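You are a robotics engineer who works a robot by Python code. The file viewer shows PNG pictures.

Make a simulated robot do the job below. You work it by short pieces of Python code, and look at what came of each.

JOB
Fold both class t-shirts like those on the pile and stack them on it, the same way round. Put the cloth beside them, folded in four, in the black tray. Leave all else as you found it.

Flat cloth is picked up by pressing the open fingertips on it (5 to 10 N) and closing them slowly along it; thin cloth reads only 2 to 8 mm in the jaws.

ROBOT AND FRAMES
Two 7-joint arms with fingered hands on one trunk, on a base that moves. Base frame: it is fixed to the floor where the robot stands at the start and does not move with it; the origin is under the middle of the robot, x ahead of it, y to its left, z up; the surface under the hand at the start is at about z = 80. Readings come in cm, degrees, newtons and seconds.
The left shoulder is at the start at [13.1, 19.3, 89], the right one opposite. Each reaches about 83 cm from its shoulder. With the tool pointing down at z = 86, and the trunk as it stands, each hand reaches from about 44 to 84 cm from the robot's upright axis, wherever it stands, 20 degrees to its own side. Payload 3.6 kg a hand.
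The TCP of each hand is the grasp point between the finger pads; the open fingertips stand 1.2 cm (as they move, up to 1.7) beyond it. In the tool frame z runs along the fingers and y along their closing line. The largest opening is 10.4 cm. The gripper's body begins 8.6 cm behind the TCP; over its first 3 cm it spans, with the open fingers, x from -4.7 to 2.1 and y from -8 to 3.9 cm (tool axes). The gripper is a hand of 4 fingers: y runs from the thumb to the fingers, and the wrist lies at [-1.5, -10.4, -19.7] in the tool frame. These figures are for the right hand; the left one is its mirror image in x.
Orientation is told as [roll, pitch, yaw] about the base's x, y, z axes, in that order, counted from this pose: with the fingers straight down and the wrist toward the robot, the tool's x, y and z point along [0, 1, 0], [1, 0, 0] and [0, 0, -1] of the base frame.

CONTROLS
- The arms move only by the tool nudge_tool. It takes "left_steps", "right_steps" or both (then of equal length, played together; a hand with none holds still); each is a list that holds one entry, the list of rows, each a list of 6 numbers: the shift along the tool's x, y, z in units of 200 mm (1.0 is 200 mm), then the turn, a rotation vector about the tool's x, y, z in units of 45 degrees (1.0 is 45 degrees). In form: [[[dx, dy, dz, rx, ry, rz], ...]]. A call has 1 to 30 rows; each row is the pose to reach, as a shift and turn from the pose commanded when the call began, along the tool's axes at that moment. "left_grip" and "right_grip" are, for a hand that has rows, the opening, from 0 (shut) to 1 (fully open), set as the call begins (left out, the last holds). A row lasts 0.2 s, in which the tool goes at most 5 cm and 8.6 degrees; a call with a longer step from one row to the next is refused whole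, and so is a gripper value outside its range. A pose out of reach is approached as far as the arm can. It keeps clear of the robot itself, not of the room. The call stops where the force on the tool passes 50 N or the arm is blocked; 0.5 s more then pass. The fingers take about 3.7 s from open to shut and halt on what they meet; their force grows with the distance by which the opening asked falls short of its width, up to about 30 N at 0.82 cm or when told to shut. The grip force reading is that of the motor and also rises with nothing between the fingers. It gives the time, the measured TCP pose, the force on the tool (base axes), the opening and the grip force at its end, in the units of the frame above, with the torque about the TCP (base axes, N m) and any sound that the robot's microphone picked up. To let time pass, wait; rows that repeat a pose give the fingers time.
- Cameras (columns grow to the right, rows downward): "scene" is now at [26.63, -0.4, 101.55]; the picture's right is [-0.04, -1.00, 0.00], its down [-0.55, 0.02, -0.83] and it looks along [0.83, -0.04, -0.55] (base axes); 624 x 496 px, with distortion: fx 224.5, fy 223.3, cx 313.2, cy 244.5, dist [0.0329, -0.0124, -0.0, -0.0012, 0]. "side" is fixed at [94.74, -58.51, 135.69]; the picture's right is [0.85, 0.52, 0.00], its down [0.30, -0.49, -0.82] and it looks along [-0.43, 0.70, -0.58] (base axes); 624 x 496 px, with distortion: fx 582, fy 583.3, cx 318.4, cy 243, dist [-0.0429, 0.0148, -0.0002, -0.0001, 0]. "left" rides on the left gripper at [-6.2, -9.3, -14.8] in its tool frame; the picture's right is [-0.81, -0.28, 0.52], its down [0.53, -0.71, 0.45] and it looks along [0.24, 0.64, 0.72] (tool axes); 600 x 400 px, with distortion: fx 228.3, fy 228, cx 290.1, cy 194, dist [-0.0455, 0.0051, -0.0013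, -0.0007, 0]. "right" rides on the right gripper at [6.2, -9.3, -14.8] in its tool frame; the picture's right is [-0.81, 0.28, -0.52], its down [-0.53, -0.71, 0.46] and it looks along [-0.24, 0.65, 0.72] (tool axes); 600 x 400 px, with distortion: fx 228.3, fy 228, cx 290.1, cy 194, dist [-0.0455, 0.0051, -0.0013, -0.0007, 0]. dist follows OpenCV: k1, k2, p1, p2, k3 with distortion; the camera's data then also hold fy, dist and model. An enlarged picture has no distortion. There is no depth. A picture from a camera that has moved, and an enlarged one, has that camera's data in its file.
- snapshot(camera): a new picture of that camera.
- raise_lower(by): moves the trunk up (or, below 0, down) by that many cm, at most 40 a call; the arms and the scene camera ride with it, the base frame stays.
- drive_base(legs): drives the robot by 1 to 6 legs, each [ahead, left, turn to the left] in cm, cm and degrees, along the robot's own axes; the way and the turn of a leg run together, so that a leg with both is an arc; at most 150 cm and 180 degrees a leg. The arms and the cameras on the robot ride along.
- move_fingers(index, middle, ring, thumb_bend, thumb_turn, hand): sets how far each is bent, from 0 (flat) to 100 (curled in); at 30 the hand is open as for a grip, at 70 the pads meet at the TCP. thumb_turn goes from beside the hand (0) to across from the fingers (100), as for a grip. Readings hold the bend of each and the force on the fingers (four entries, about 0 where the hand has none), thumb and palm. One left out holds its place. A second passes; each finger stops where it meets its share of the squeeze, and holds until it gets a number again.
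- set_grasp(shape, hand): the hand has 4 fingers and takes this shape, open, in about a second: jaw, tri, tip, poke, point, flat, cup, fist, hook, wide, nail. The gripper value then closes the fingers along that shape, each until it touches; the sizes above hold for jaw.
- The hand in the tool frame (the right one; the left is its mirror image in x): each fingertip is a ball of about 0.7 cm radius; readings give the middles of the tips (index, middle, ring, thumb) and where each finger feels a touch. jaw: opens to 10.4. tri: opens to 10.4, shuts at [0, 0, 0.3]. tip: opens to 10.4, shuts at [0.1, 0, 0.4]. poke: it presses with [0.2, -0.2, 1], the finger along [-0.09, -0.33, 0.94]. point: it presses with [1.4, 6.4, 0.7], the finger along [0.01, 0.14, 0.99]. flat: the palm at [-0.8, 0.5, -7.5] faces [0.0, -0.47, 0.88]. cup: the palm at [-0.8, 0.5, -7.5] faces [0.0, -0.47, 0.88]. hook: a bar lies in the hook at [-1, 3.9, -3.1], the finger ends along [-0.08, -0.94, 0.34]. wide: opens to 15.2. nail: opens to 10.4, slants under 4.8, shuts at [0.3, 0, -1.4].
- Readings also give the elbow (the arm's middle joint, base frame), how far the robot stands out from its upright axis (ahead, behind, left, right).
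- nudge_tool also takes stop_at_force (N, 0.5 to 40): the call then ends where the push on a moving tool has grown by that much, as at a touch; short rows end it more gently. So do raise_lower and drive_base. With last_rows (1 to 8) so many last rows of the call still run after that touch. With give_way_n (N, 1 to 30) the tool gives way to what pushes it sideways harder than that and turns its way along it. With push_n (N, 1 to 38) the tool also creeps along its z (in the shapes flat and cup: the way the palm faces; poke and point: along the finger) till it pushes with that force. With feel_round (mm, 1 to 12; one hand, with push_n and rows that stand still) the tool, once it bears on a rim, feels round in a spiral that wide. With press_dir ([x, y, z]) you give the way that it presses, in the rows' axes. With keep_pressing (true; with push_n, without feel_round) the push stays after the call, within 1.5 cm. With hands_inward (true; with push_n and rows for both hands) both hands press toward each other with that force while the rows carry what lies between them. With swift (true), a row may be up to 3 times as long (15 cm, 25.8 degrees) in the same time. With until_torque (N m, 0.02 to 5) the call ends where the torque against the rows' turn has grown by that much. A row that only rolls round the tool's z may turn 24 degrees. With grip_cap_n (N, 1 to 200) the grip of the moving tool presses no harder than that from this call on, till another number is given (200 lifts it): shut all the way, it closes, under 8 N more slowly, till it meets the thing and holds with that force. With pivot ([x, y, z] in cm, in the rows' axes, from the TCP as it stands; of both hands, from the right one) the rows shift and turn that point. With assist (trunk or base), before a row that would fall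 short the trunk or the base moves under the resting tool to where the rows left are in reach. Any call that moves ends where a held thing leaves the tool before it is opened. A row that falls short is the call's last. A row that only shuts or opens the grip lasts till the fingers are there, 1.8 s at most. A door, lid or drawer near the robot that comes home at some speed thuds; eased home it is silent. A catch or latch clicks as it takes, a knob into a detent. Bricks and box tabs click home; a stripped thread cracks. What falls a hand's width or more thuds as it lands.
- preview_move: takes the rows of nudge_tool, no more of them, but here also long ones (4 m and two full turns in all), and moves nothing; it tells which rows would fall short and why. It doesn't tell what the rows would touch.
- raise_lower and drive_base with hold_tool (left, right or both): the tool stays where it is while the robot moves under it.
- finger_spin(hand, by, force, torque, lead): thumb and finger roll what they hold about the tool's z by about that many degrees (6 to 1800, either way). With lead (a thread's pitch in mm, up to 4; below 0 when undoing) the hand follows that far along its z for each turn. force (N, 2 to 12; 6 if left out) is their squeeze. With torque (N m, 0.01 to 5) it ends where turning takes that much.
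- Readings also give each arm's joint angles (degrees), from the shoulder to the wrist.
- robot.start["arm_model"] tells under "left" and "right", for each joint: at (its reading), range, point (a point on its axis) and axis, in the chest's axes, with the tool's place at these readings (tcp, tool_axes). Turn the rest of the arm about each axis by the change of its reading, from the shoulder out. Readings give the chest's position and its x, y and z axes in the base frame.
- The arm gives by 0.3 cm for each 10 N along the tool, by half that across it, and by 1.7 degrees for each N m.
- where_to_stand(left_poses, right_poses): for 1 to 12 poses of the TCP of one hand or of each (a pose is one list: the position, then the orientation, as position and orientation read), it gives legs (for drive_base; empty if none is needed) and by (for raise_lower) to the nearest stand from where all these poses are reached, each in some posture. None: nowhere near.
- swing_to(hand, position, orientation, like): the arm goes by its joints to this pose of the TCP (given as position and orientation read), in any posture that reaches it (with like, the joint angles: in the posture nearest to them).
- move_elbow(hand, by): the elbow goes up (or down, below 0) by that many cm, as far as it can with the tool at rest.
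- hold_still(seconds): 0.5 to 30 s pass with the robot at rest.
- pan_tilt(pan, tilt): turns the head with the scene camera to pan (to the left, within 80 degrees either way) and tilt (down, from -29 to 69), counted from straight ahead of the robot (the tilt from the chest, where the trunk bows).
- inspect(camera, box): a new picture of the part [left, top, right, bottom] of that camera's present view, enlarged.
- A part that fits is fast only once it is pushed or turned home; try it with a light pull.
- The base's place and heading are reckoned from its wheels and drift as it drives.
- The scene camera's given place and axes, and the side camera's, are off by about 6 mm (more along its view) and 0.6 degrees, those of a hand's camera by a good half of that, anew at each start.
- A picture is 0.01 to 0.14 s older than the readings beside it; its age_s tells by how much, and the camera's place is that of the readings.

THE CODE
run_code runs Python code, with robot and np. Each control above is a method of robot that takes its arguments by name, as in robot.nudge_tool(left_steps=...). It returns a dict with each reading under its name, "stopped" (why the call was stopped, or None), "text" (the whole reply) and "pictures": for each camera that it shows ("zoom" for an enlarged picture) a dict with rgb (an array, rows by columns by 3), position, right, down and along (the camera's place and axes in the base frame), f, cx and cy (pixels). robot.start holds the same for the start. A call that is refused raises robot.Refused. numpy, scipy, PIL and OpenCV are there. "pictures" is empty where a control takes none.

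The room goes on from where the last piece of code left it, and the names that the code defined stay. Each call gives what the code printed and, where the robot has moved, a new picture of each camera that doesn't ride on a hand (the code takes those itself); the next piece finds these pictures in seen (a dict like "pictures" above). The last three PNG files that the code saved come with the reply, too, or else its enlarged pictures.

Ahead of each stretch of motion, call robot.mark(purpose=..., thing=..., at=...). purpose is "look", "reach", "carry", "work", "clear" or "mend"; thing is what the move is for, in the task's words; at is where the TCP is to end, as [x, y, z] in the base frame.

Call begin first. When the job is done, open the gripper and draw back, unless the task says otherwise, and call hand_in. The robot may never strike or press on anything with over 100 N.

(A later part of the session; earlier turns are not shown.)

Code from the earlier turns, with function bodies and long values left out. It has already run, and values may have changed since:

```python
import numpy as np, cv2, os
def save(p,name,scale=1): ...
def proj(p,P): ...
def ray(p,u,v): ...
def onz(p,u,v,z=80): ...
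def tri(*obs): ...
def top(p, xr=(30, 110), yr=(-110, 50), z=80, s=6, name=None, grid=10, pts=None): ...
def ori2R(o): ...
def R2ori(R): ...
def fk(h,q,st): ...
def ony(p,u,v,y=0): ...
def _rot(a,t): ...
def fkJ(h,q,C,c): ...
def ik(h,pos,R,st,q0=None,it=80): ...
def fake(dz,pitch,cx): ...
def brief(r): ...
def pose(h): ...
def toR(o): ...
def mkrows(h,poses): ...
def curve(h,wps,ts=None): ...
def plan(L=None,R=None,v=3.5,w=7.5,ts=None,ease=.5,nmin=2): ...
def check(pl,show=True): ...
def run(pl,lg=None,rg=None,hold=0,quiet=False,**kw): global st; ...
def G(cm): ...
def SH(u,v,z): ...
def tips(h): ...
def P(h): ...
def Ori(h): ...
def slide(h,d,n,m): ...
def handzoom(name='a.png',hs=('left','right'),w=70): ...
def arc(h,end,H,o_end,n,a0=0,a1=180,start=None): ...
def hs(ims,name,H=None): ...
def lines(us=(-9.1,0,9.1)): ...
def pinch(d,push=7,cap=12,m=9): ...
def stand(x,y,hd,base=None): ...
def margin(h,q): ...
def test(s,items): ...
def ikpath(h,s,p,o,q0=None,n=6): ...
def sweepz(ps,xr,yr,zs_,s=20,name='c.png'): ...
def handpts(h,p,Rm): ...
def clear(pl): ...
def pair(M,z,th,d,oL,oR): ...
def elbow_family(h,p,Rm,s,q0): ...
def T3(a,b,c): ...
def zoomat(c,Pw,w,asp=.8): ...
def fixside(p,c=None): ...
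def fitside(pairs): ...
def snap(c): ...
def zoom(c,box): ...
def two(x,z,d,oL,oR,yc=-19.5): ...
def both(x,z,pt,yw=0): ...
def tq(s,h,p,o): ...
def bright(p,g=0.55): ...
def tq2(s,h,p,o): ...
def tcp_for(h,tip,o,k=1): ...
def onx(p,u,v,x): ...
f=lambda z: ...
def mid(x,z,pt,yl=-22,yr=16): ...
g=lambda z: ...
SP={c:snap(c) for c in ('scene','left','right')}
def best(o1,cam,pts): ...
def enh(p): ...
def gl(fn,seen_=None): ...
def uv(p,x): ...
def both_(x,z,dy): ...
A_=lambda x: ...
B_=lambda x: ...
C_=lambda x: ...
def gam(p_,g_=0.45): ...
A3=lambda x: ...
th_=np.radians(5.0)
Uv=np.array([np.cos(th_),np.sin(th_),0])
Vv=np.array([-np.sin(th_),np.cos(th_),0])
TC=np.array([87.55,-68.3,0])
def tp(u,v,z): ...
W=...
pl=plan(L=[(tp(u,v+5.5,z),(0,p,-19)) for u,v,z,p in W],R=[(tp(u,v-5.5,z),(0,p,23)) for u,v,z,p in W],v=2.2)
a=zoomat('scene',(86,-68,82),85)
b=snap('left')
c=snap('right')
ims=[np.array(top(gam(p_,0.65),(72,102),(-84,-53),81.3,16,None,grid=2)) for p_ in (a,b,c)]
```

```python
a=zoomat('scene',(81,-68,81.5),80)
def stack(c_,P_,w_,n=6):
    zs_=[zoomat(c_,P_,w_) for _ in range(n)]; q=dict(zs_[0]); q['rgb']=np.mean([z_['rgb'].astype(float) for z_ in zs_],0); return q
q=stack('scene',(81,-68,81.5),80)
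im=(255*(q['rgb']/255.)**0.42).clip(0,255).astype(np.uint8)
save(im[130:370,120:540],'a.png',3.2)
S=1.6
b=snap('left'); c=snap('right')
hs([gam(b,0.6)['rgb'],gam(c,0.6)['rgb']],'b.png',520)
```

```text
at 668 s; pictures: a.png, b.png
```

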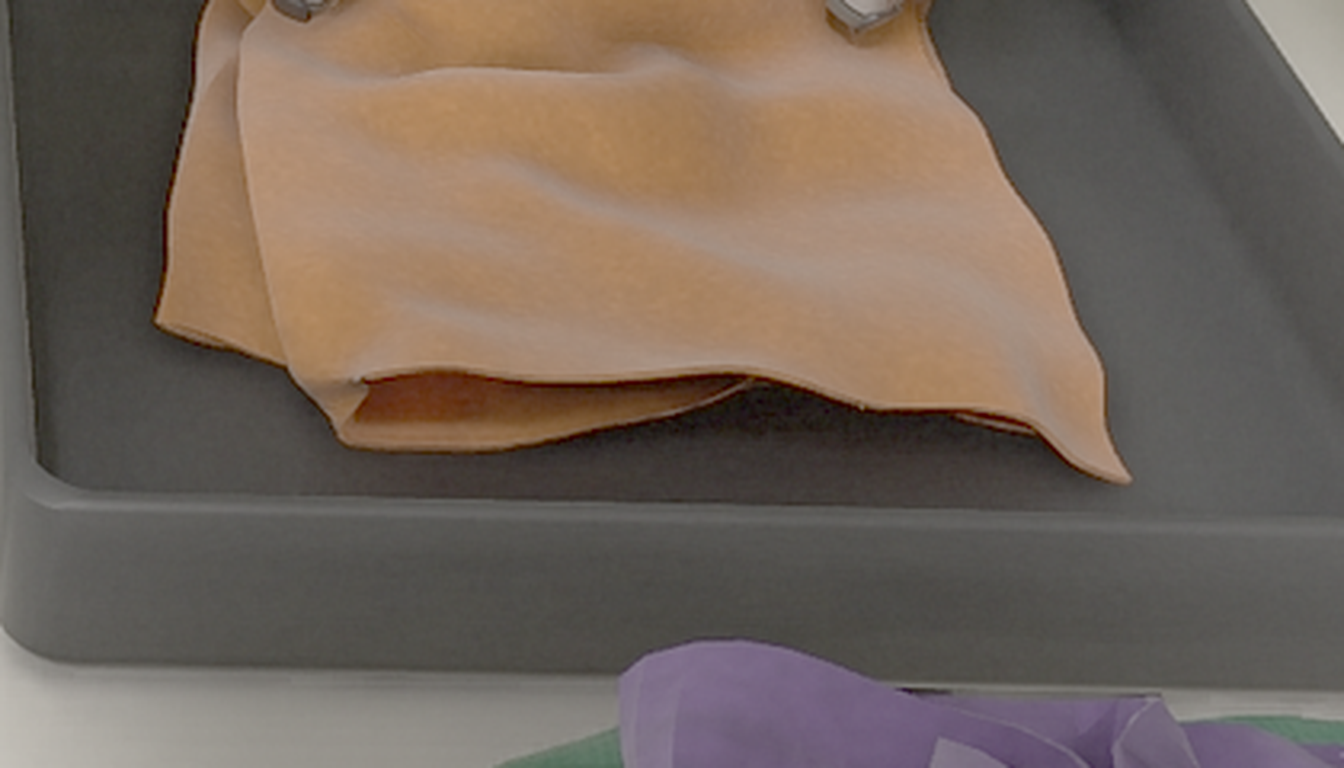

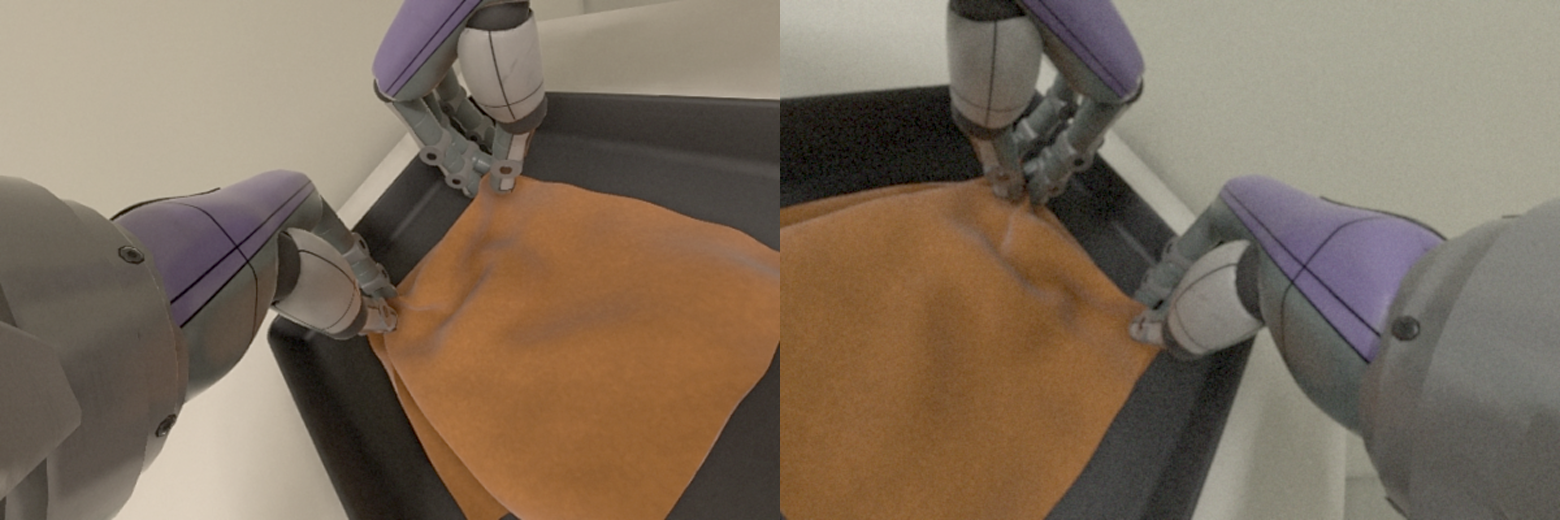

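```python
robot.mark(purpose="clear",thing="the cloth in the black tray",at=[float(x) for x in tp(7.1,4.8,83.3)])
pl=plan(L=[(tp(7.1,4.8,83.25),(0,-7,-19))],R=[(tp(7.1,-6.2,83.25),(0,-7,23))],v=0.2,w=0.6)
print({k:len(v) for k,v in pl.items()})
run(pl,lg=G(2.5),rg=G(2.5),hold=1)
print([np.round([(t_-TC)@Uv,(t_-TC)@Vv,t_[2]],1).tolist() for h_ in ('left','right') for t_ in tips(h_)])
a=zoomat('scene',(86,-68,82),85); b=zoomat('left',(92,-68,82),260); c=zoomat('right',(92,-68,82),260)
save(gam(a,0.65)['rgb'],'a.png',1.5); hs([gam(b,0.7)['rgb'],gam(c,0.6)['rgb']],'b.png',500)
```

```text
{'left': 7, 'right': 7}
{'clock': 670.0, 'stopped': None, 'robot x, y, heading': [20.41, -58.62, 2.3], 'chest position': [28.6, -58.12, 102.81]}
left pos [94.23, -62.87, 83.21] ori [-0.1, -6.9, -18.9] F [0.2, 0.2, -0.2] open 2.62 gf 0.1 ff [0.1, 0.0, 0.0, 0.0, 0.1, 0.1] elb [60.6, -38.9, 98.2]
right pos [95.14, -73.87, 83.18] ori [0.0, -6.7, 22.6] F [-0.1, -0.1, 0.5] open 2.6 gf 0.0 ff [0.0, 0.0, 0.0, 0.0, 0.1, 0.0] elb [58.1, -92.5, 97.9]
[[8.6, 3.5, 83.0], [9.4, 5.1, 83.1], [10.0, 6.5, 83.5], [5.2, 5.6, 82.7], [8.8, -5.1, 83.0], [9.3, -6.7, 83.0], [9.8, -8.3, 83.4], [5.1, -6.8, 82.6]]
at 670 s; pictures: scene, side, a.png, b.png
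```

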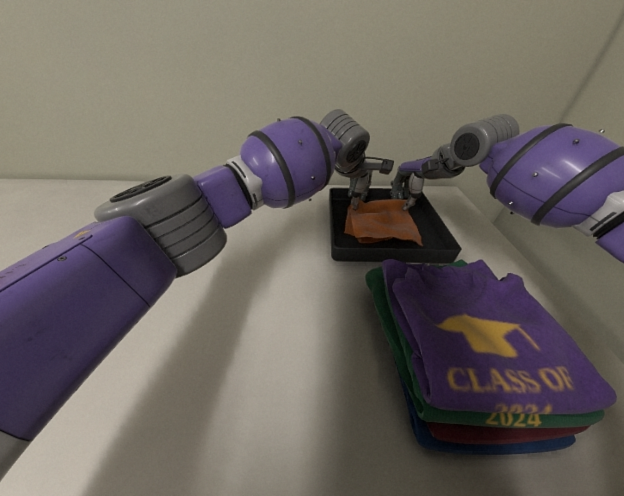

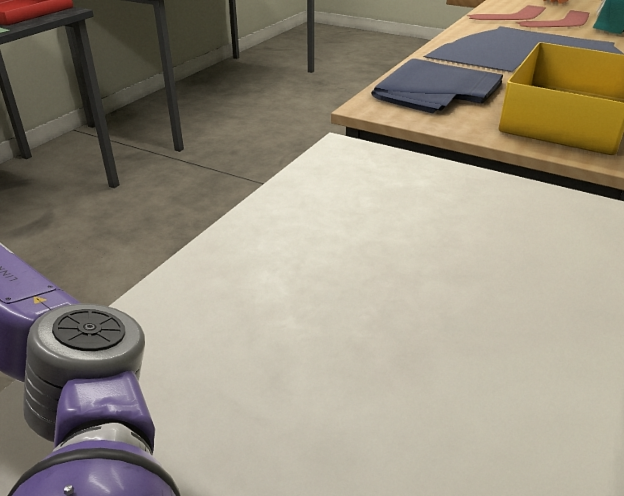

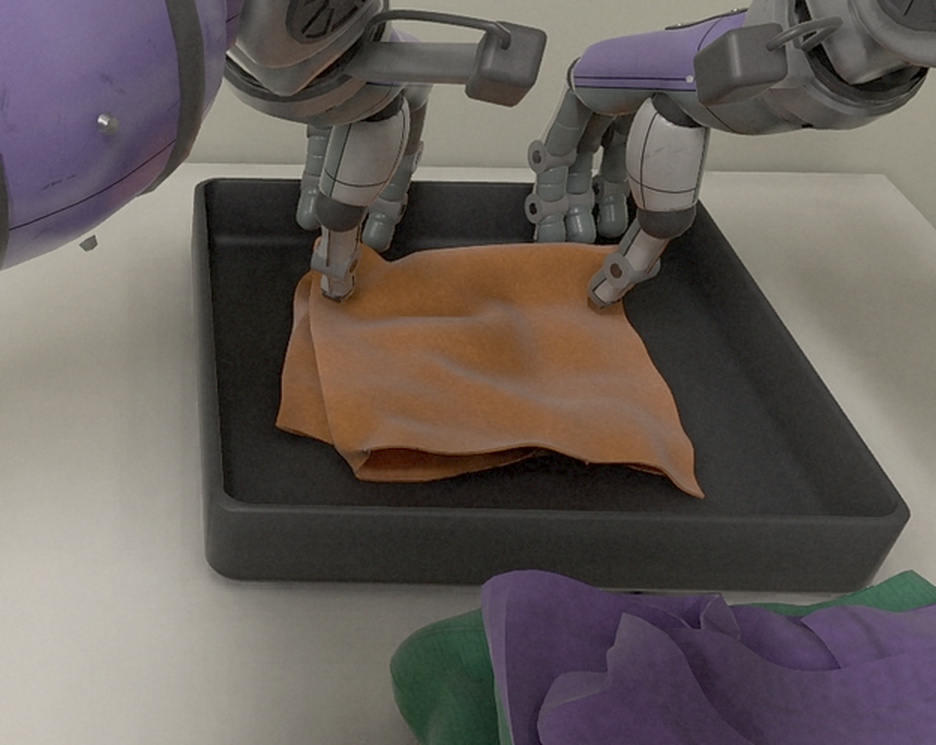

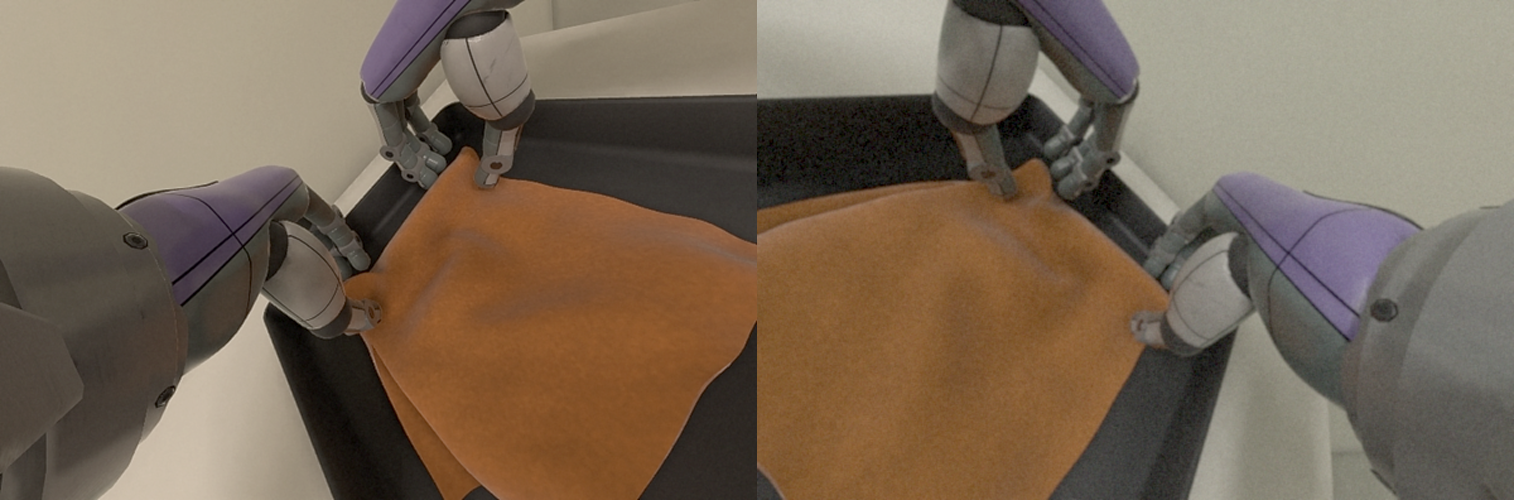

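```python
robot.mark(purpose="clear",thing="the cloth in the black tray",at=[float(x) for x in tp(6,7,92)])
pl=plan(L=[(tp(7.2,4.9,86),(0,-8,-19)),(tp(6,7,92),(0,-8,-19))],R=[(tp(7.2,-6.3,86),(0,-8,22)),(tp(6,-7.5,92),(0,-8,19))],v=2.0)
t=check(pl); clear(pl)
if t.startswith('every'):
    run(pl)
    a=zoomat('scene',(86,-68,82),85); b=zoomat('left',(89,-68,82),280); c=zoomat('right',(89,-68,82),280)
    save(gam(a,0.65)['rgb'],'a.png',1.6); hs([gam(b,0.7)['rgb'],gam(c,0.6)['rgb']],'b.png',500)
    ims=[np.array(top(gam(p_,0.65),(72,102),(-84,-53),82,16,None,grid=2)) for p_ in (a,b,c)]
    hs(ims,'t.png',480)
```

```text
left 6 rows; ik err 0.04 elbow min z 98.7 q [126.   8. -69.  61.  56. -68.  31.]
right 6 rows; ik err 0.03 elbow min z 98.4 q [ 125.   39.  -70.   71. -109.   64. -165.]
every row is in reach
left fingertips at the last pose, as now bent (base frame): [[94.5, -62.1, 91.9], [95.2, -60.5, 91.9], [95.7, -58.9, 92.3], [91.0, -60.2, 91.4]]
right fingertips at the last pose, as now bent (base frame): [[95.8, -74.1, 91.9], [96.5, -75.7, 91.9], [97.0, -77.3, 92.3], [92.3, -76.0, 91.4]]
arm-arm clearance 2.5 (0, 6, 6)
{'clock': 671.7, 'stopped': None, 'robot x, y, heading': [20.41, -58.62, 2.3], 'chest position': [28.63, -58.13, 102.74]}
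left pos [92.9, -60.86, 92.03] ori [0.1, -8.2, -19.0] F [0.1, 0.2, -0.4] open 2.62 gf 0.0 ff [0.0, 0.1, 0.0, 0.1, 0.1, 0.1] elb [60.7, -36.1, 102.2]
right pos [94.16, -75.3, 92.03] ori [0.1, -8.4, 19.4] F [-0.2, 0.1, 0.4] open 2.6 gf 0.1 ff [0.0, 0.0, 0.1, 0.0, 0.0, 0.0] elb [57.6, -93.8, 101.6]
at 672 s; pictures: scene, side, a.png, b.png, t.png
```

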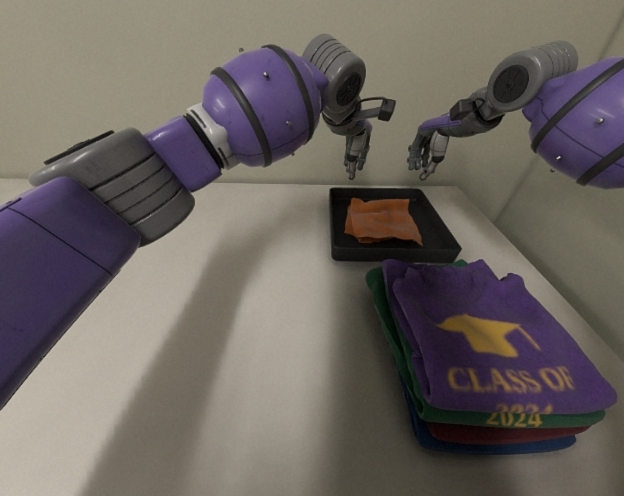

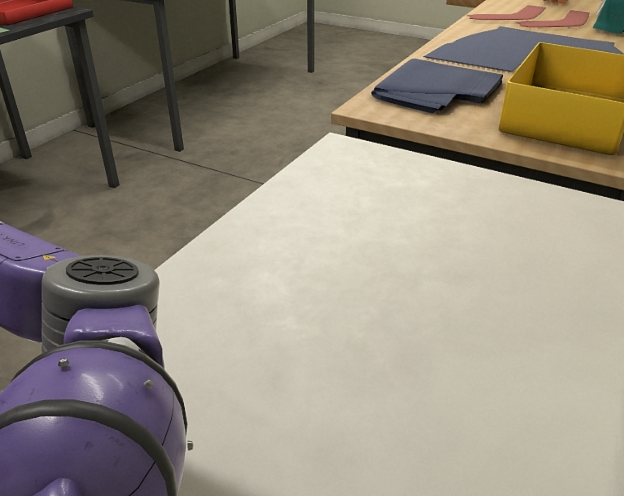

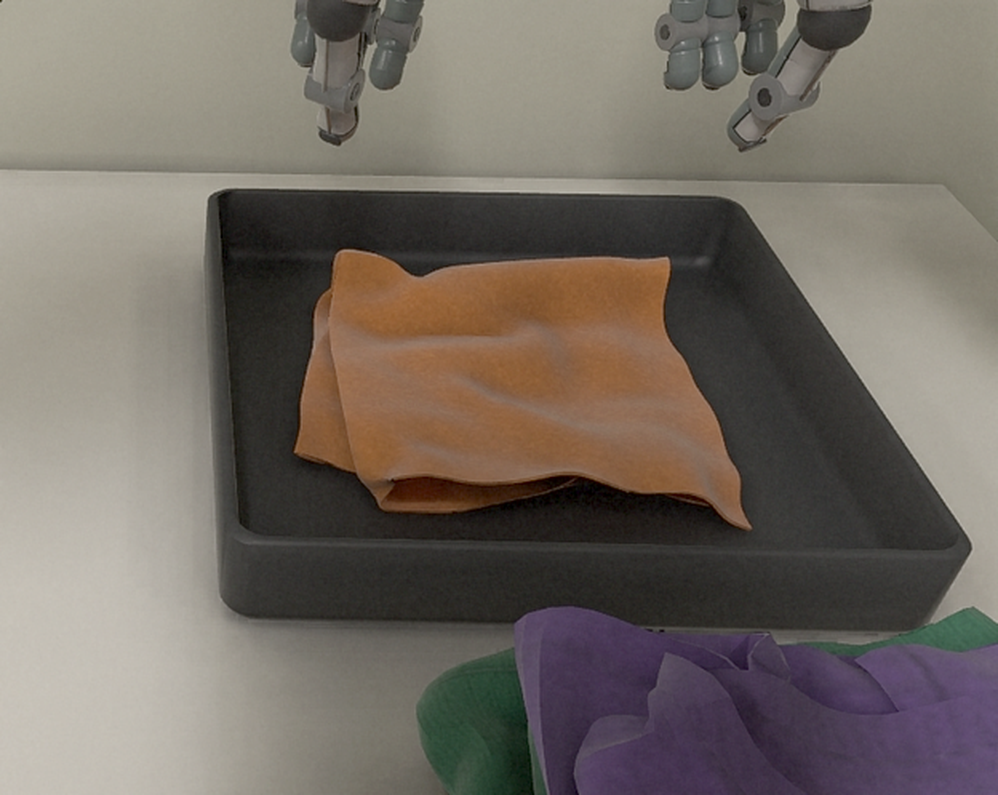

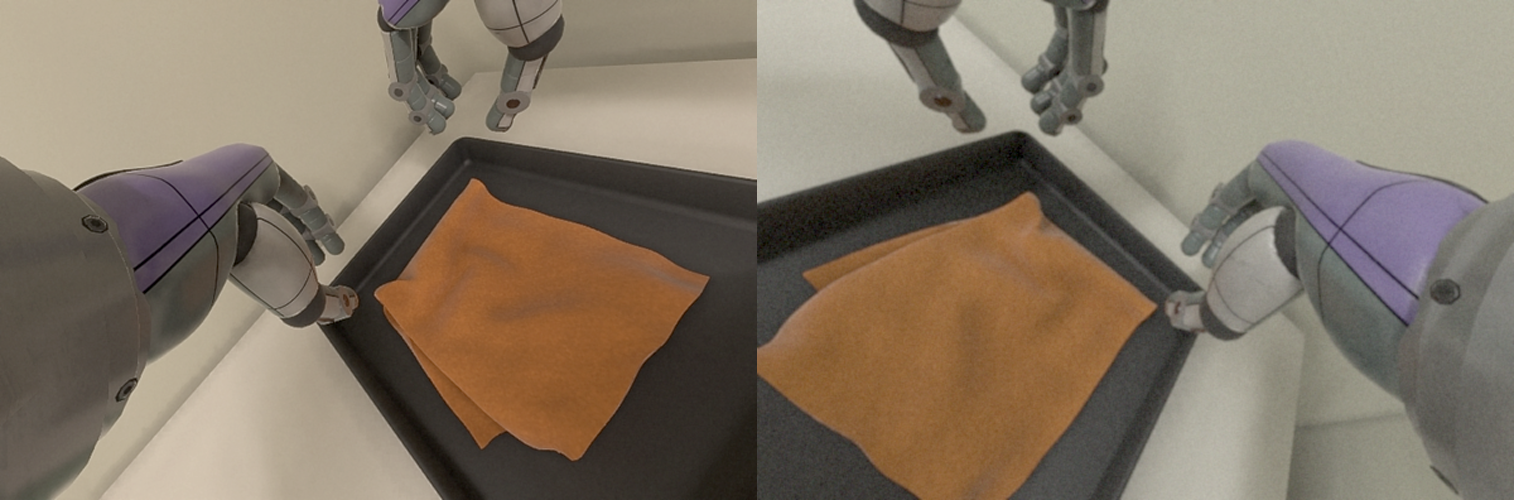

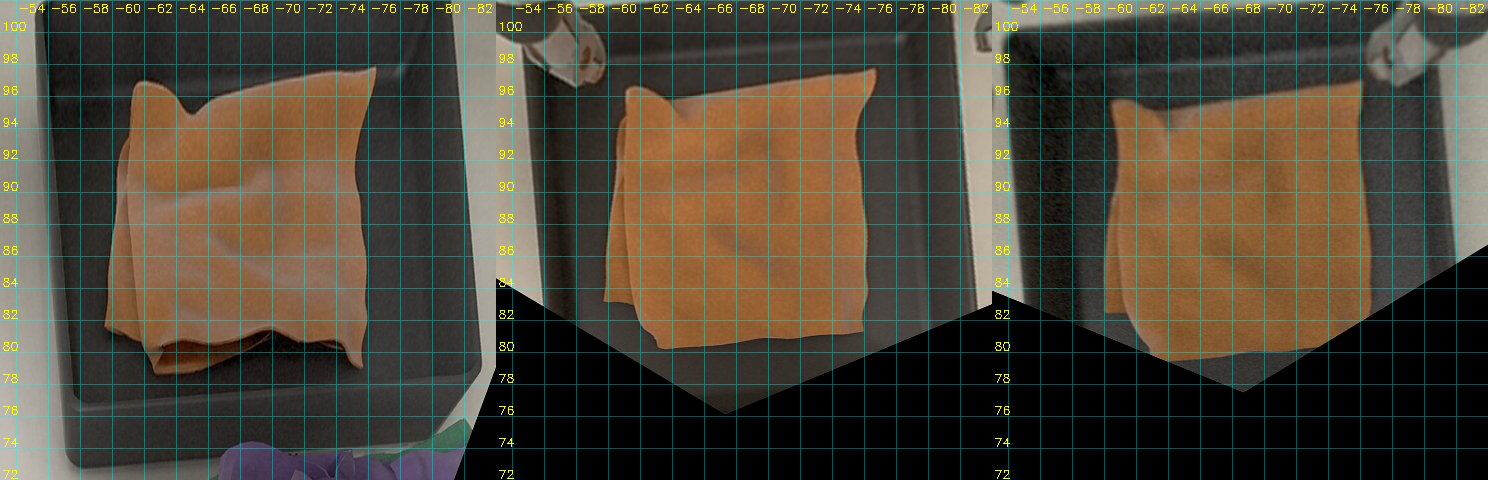

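```python
robot.mark(purpose="clear",thing="the tray and the stack",at=[66,-48,104])
pl=plan(L=[((91,-57,98),(0,-6,-14)),((85,-48,104),(0,0,-5))],R=[((92.3,-75.5,98),(0,-6,14)),((85,-76,104),(0,0,5))],v=3.0)
t=check(pl); clear(pl)
if t.startswith('every'):
    run(pl,lg=1.0,rg=1.0)
    F1={k_:snap(k_) for k_ in ('scene','left','right')}
    zt_=zoomat('scene',(86,-68,82),85); zs_=zoomat('scene',(59,-75,86),260)
    st=robot.drive_base(legs=[[-22,0,0]]); brief(st)
    F2={k_:snap(k_) for k_ in ('scene','left','right')}
    hs([gam(zt_,0.7)['rgb'],gam(zs_,0.7)['rgb']],'a.png',600)
    hs([gam(F2['left'],0.75)['rgb'],gam(F2['right'],0.65)['rgb']],'b.png',500)
    z5=zoomat('scene',(68,-72,84),190); save(gam(z5,0.7)['rgb'],'c.png',1.6)
```

```text
left 8 rows; ik err 0.03 elbow min z 103.1 q [138.  24. -64.  76.  67. -95.  40.]
right 8 rows; ik err 0.04 elbow min z 102.4 q [ 141.   41.  -69.   82. -107.   92. -144.]
every row is in reach
left fingertips at the last pose, as now bent (base frame): [[86.9, -48.8, 103.6], [87.1, -47.1, 103.6], [87.3, -45.4, 104.0], [82.9, -47.8, 103.7]]
right fingertips at the last pose, as now bent (base frame): [[86.9, -75.2, 103.6], [87.1, -76.9, 103.6], [87.3, -78.6, 104.0], [83.0, -76.1, 103.7]]
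arm-arm clearance 5.7 (0, 6, 6)
{'clock': 673.9, 'stopped': None, 'robot x, y, heading': [20.41, -58.63, 2.3], 'chest position': [28.66, -58.14, 102.63]}
left pos [85.02, -47.99, 104.02] ori [0.2, 0.1, -4.9] F [0.0, 0.3, -0.3] open 9.7 gf 0.0 ff [0.1, 0.1, 0.1, 0.0, 0.1, 0.1] elb [57.9, -27.7, 108.5]
right pos [85.07, -75.98, 103.98] ori [-0.2, 0.1, 5.0] F [0.1, 0.2, 0.2] open 9.68 gf 0.0 ff [0.0, 0.1, 0.1, 0.0, 0.1, 0.0] elb [56.2, -94.5, 108.5]
{'clock': 676.5, 'stopped': None, 'robot x, y, heading': [-1.86, -59.49, 2.3], 'chest position': [6.48, -58.99, 102.63]}
left pos [62.84, -48.76, 104.07] ori [0.3, 0.1, -4.9] F [0.3, 0.2, 0.0] open 9.7 gf 0.1 ff [0.1, 0.0, 0.0, 0.0, 0.0, 0.0] elb [35.7, -28.5, 108.6]
right pos [62.91, -76.76, 104.03] ori [-0.2, 0.1, 5.1] F [-0.1, 0.1, 0.5] open 9.68 gf 0.0 ff [0.1, 0.0, 0.0, 0.0, 0.0, 0.0] elb [34.1, -95.3, 108.5]
at 678 s; pictures: scene, side, a.png, b.png, c.png
```

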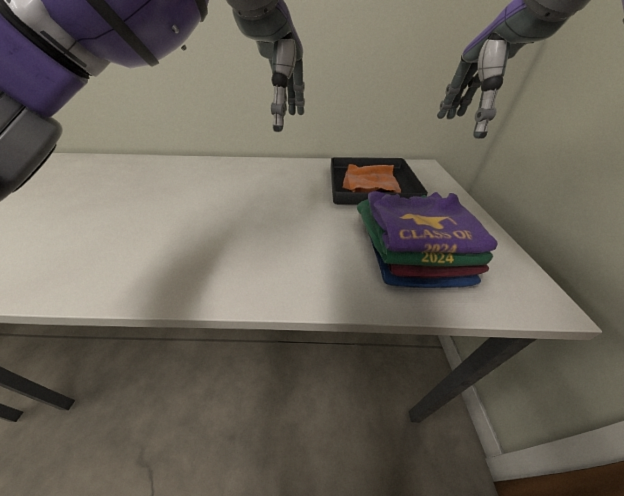

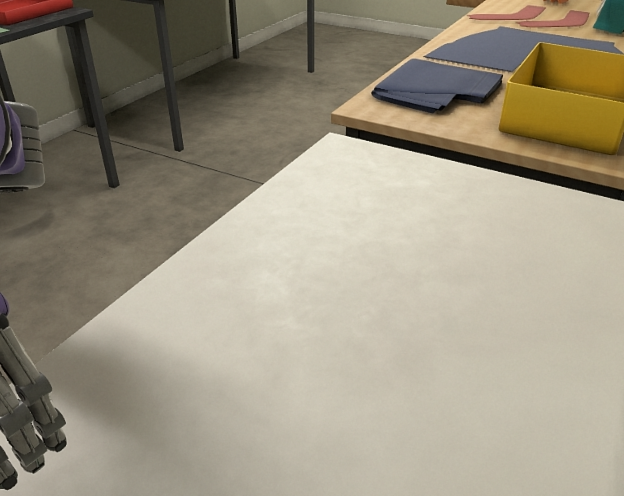

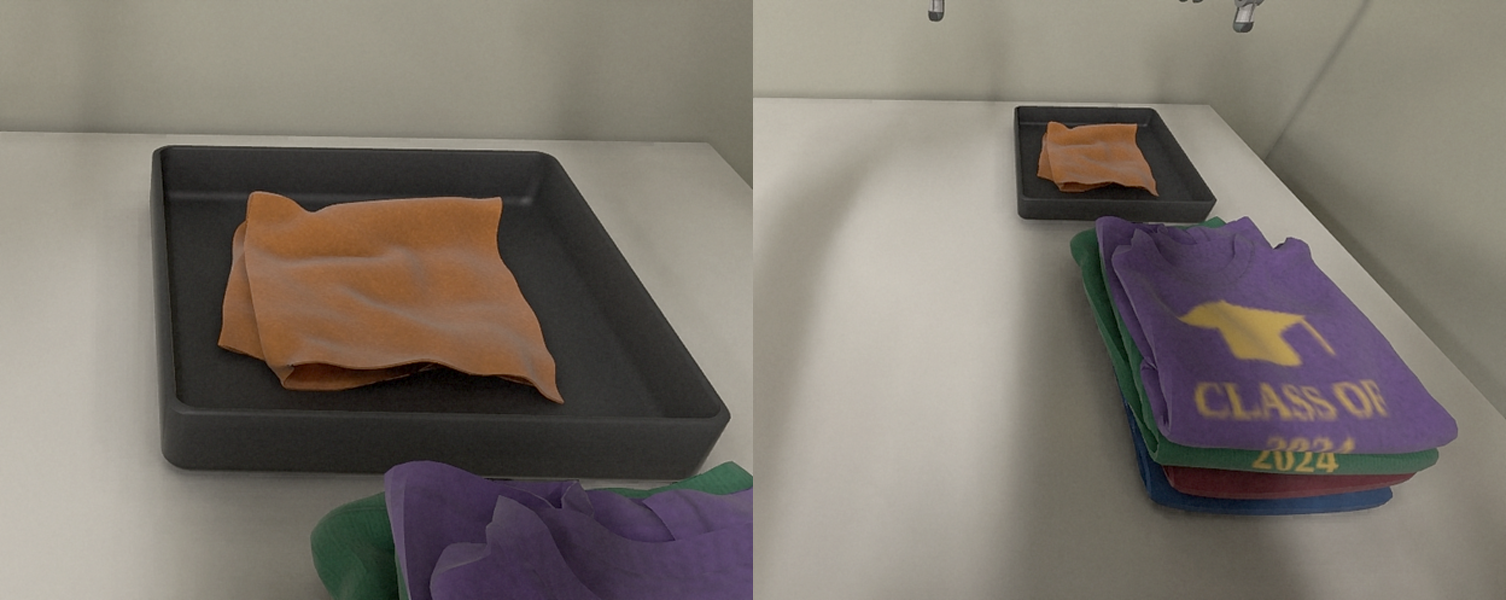

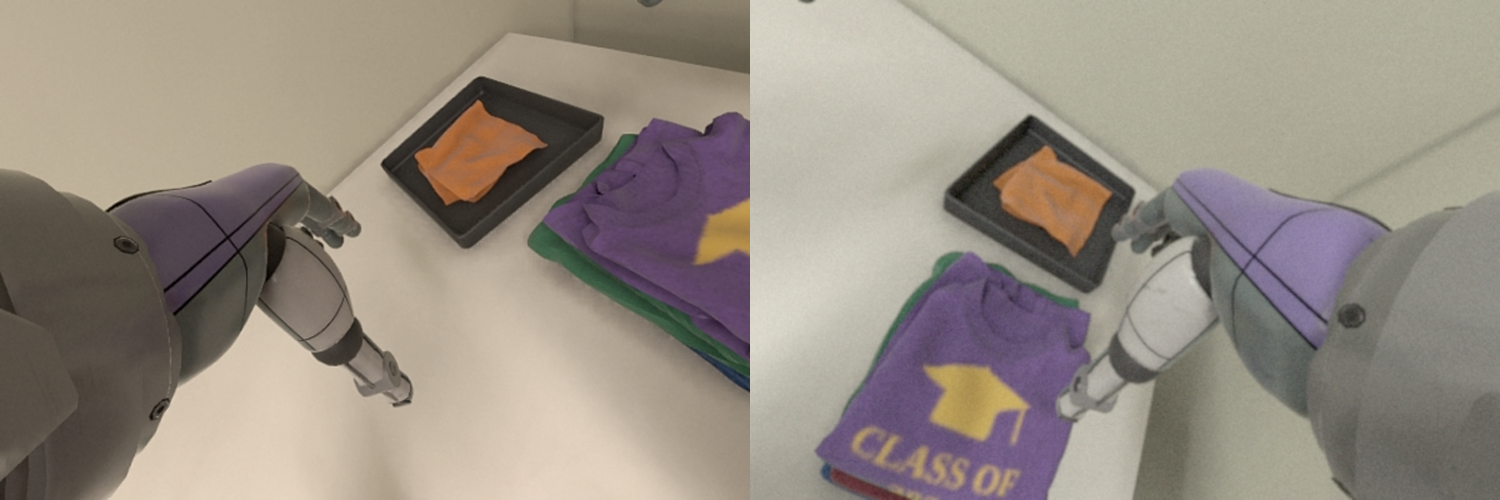

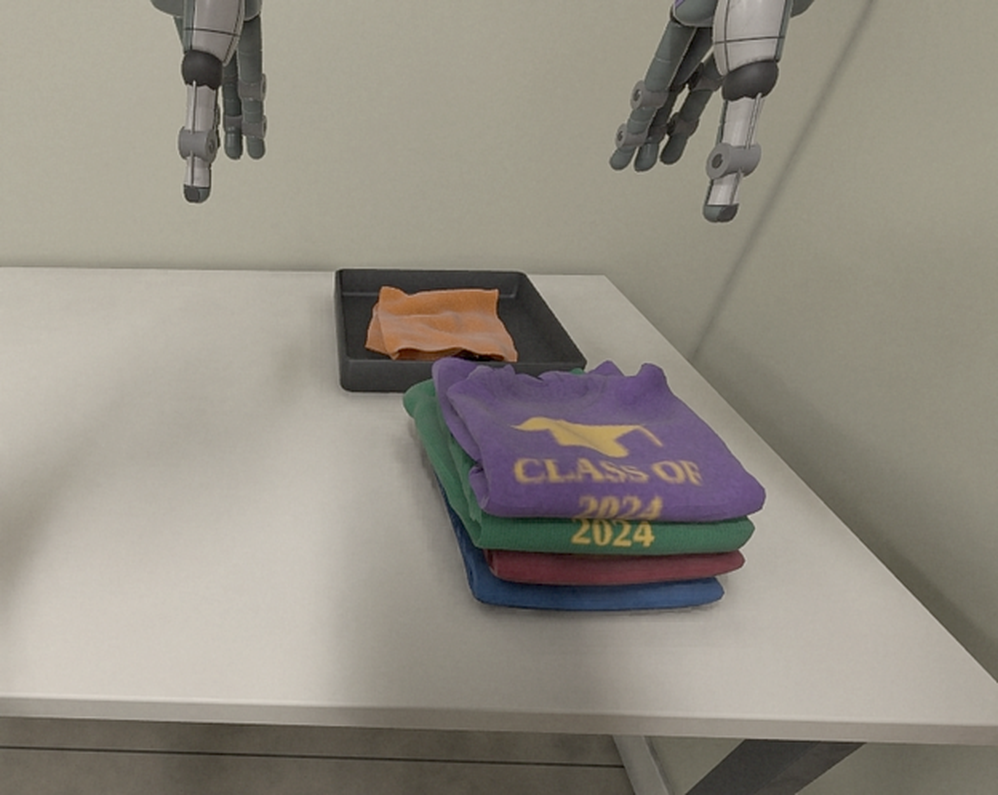

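```python
q=stack('scene',(84,-68,82),60)
im=(255*(q['rgb']/255.)**0.45).clip(0,255).astype(np.uint8); save(im,'a.png',1.7)
l_=zoomat('left',(87,-68,82),110); r_=zoomat('right',(87,-68,82),110)
hs([gam(l_,0.6)['rgb'],gam(r_,0.55)['rgb']],'b.png',520)
hs([np.array(top(gam(p_,0.7),(40,112),(-104,-48),83.6,8,None,grid=10)) for p_ in (SP['scene'],F2['scene'])],'t.png',576)
```

```text
at 681 s; pictures: a.png, b.png, t.png
```

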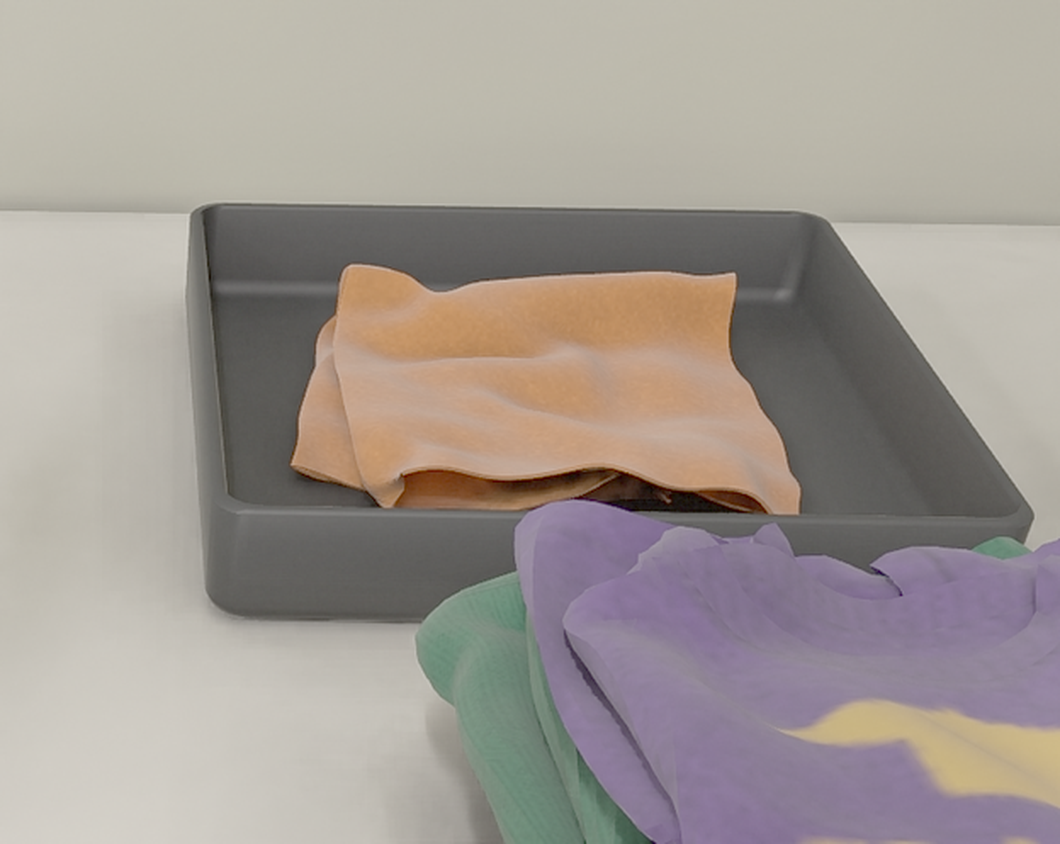

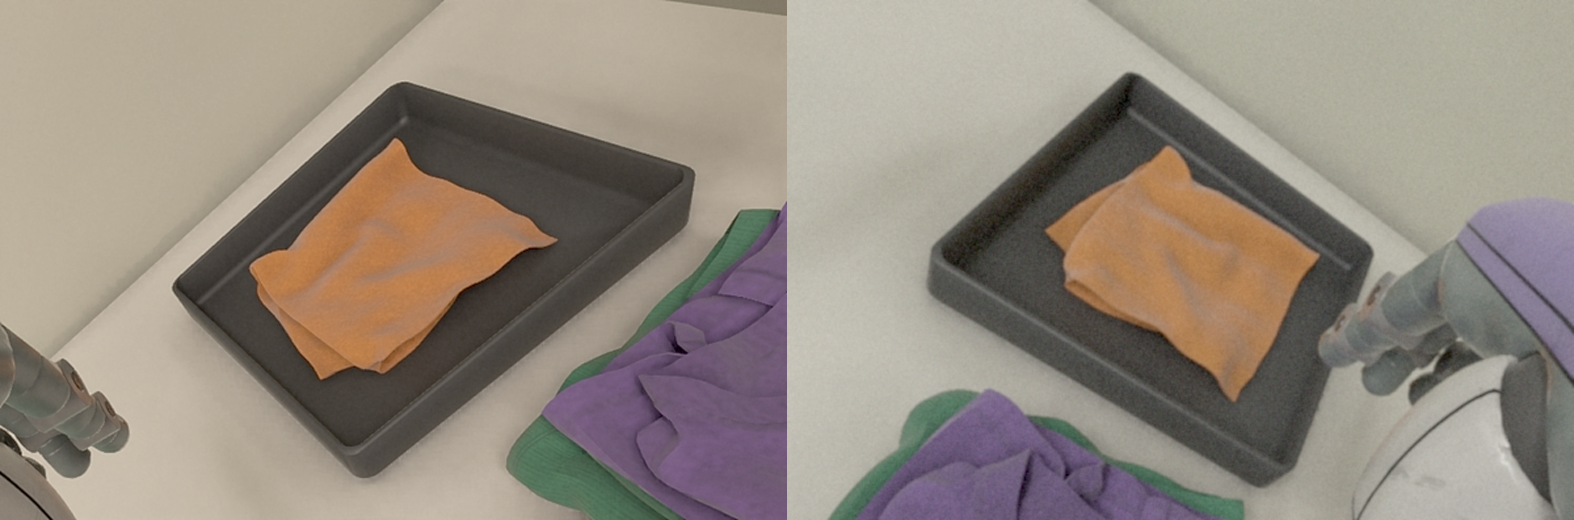

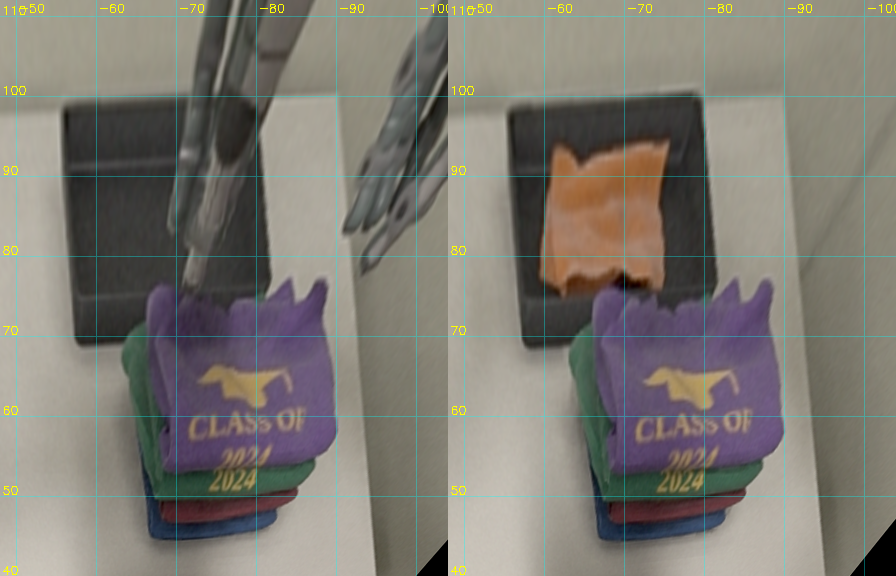

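```python
q=stack('scene',(82,-70,81.5),52,n=16)
im=q['rgb']; 
u_,v_=proj(q,np.array([81.5,-70.5,81.5])); print(u_,v_)
u_=int(u_); v_=int(v_)
crop=im[v_-55:v_+45,u_-120:u_+120]
crop=(255*(np.clip(crop/110.,0,1))**0.5).astype(np.uint8)
save(crop,'a.png',6)
for x in [(668,503),(620,475),(610,500),(700,495)]:
    pass
q2=stack('left',(82,-70,81.5),55,n=16); save((255*(np.clip(q2['rgb']/200.,0,1))**0.5).astype(np.uint8),'b.png',1.6)
q3=stack('right',(84,-73,81.5),55,n=16); save((255*(np.clip(q3['rgb']/200.,0,1))**0.5).astype(np.uint8),'c.png',1.6)
```

```text
330.1119715779255 254.1371576370513
at 689 s; pictures: a.png, b.png, c.png
```

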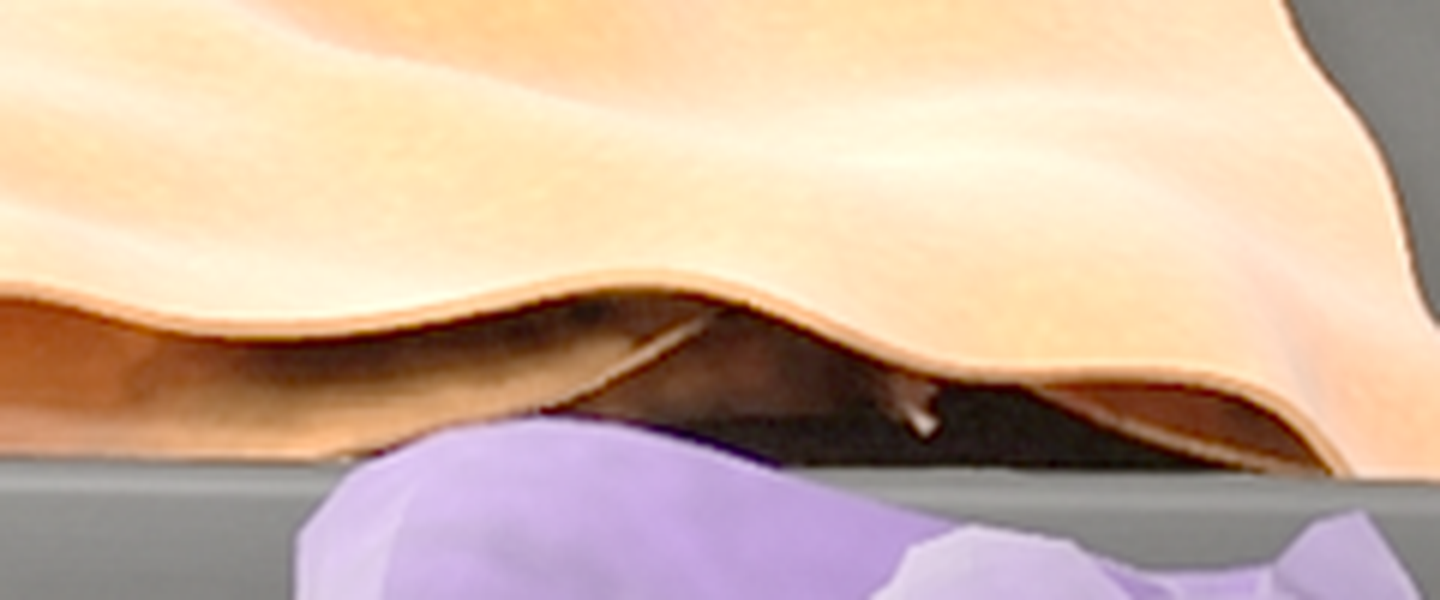

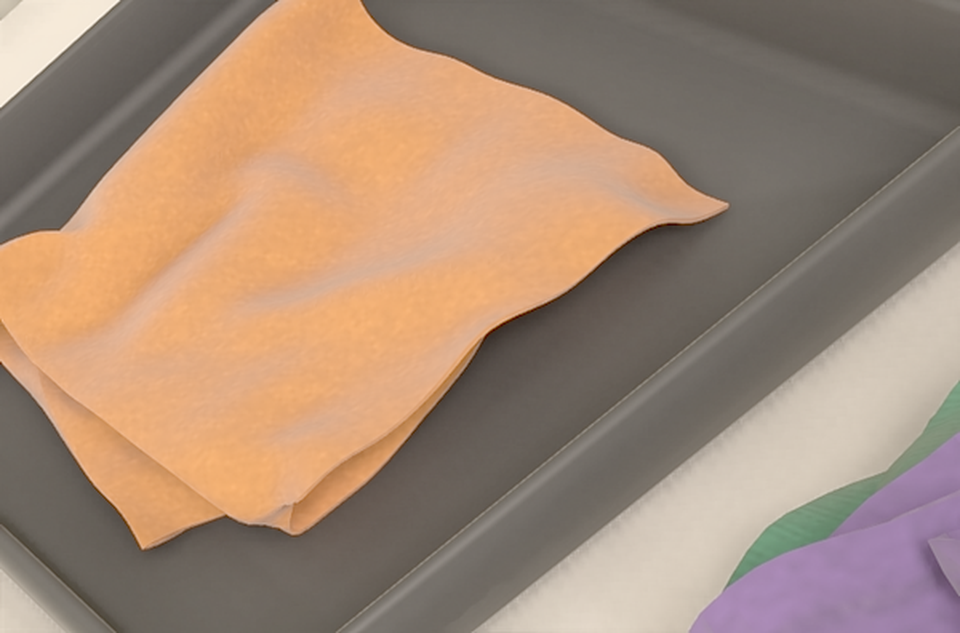

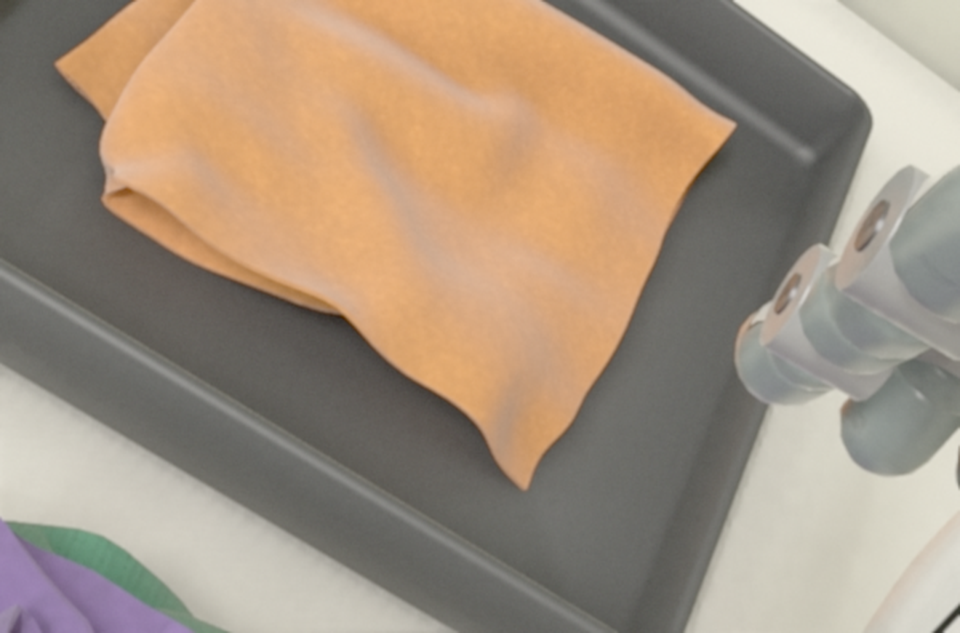

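Request:
hand_in()

```text
Handed in.
```

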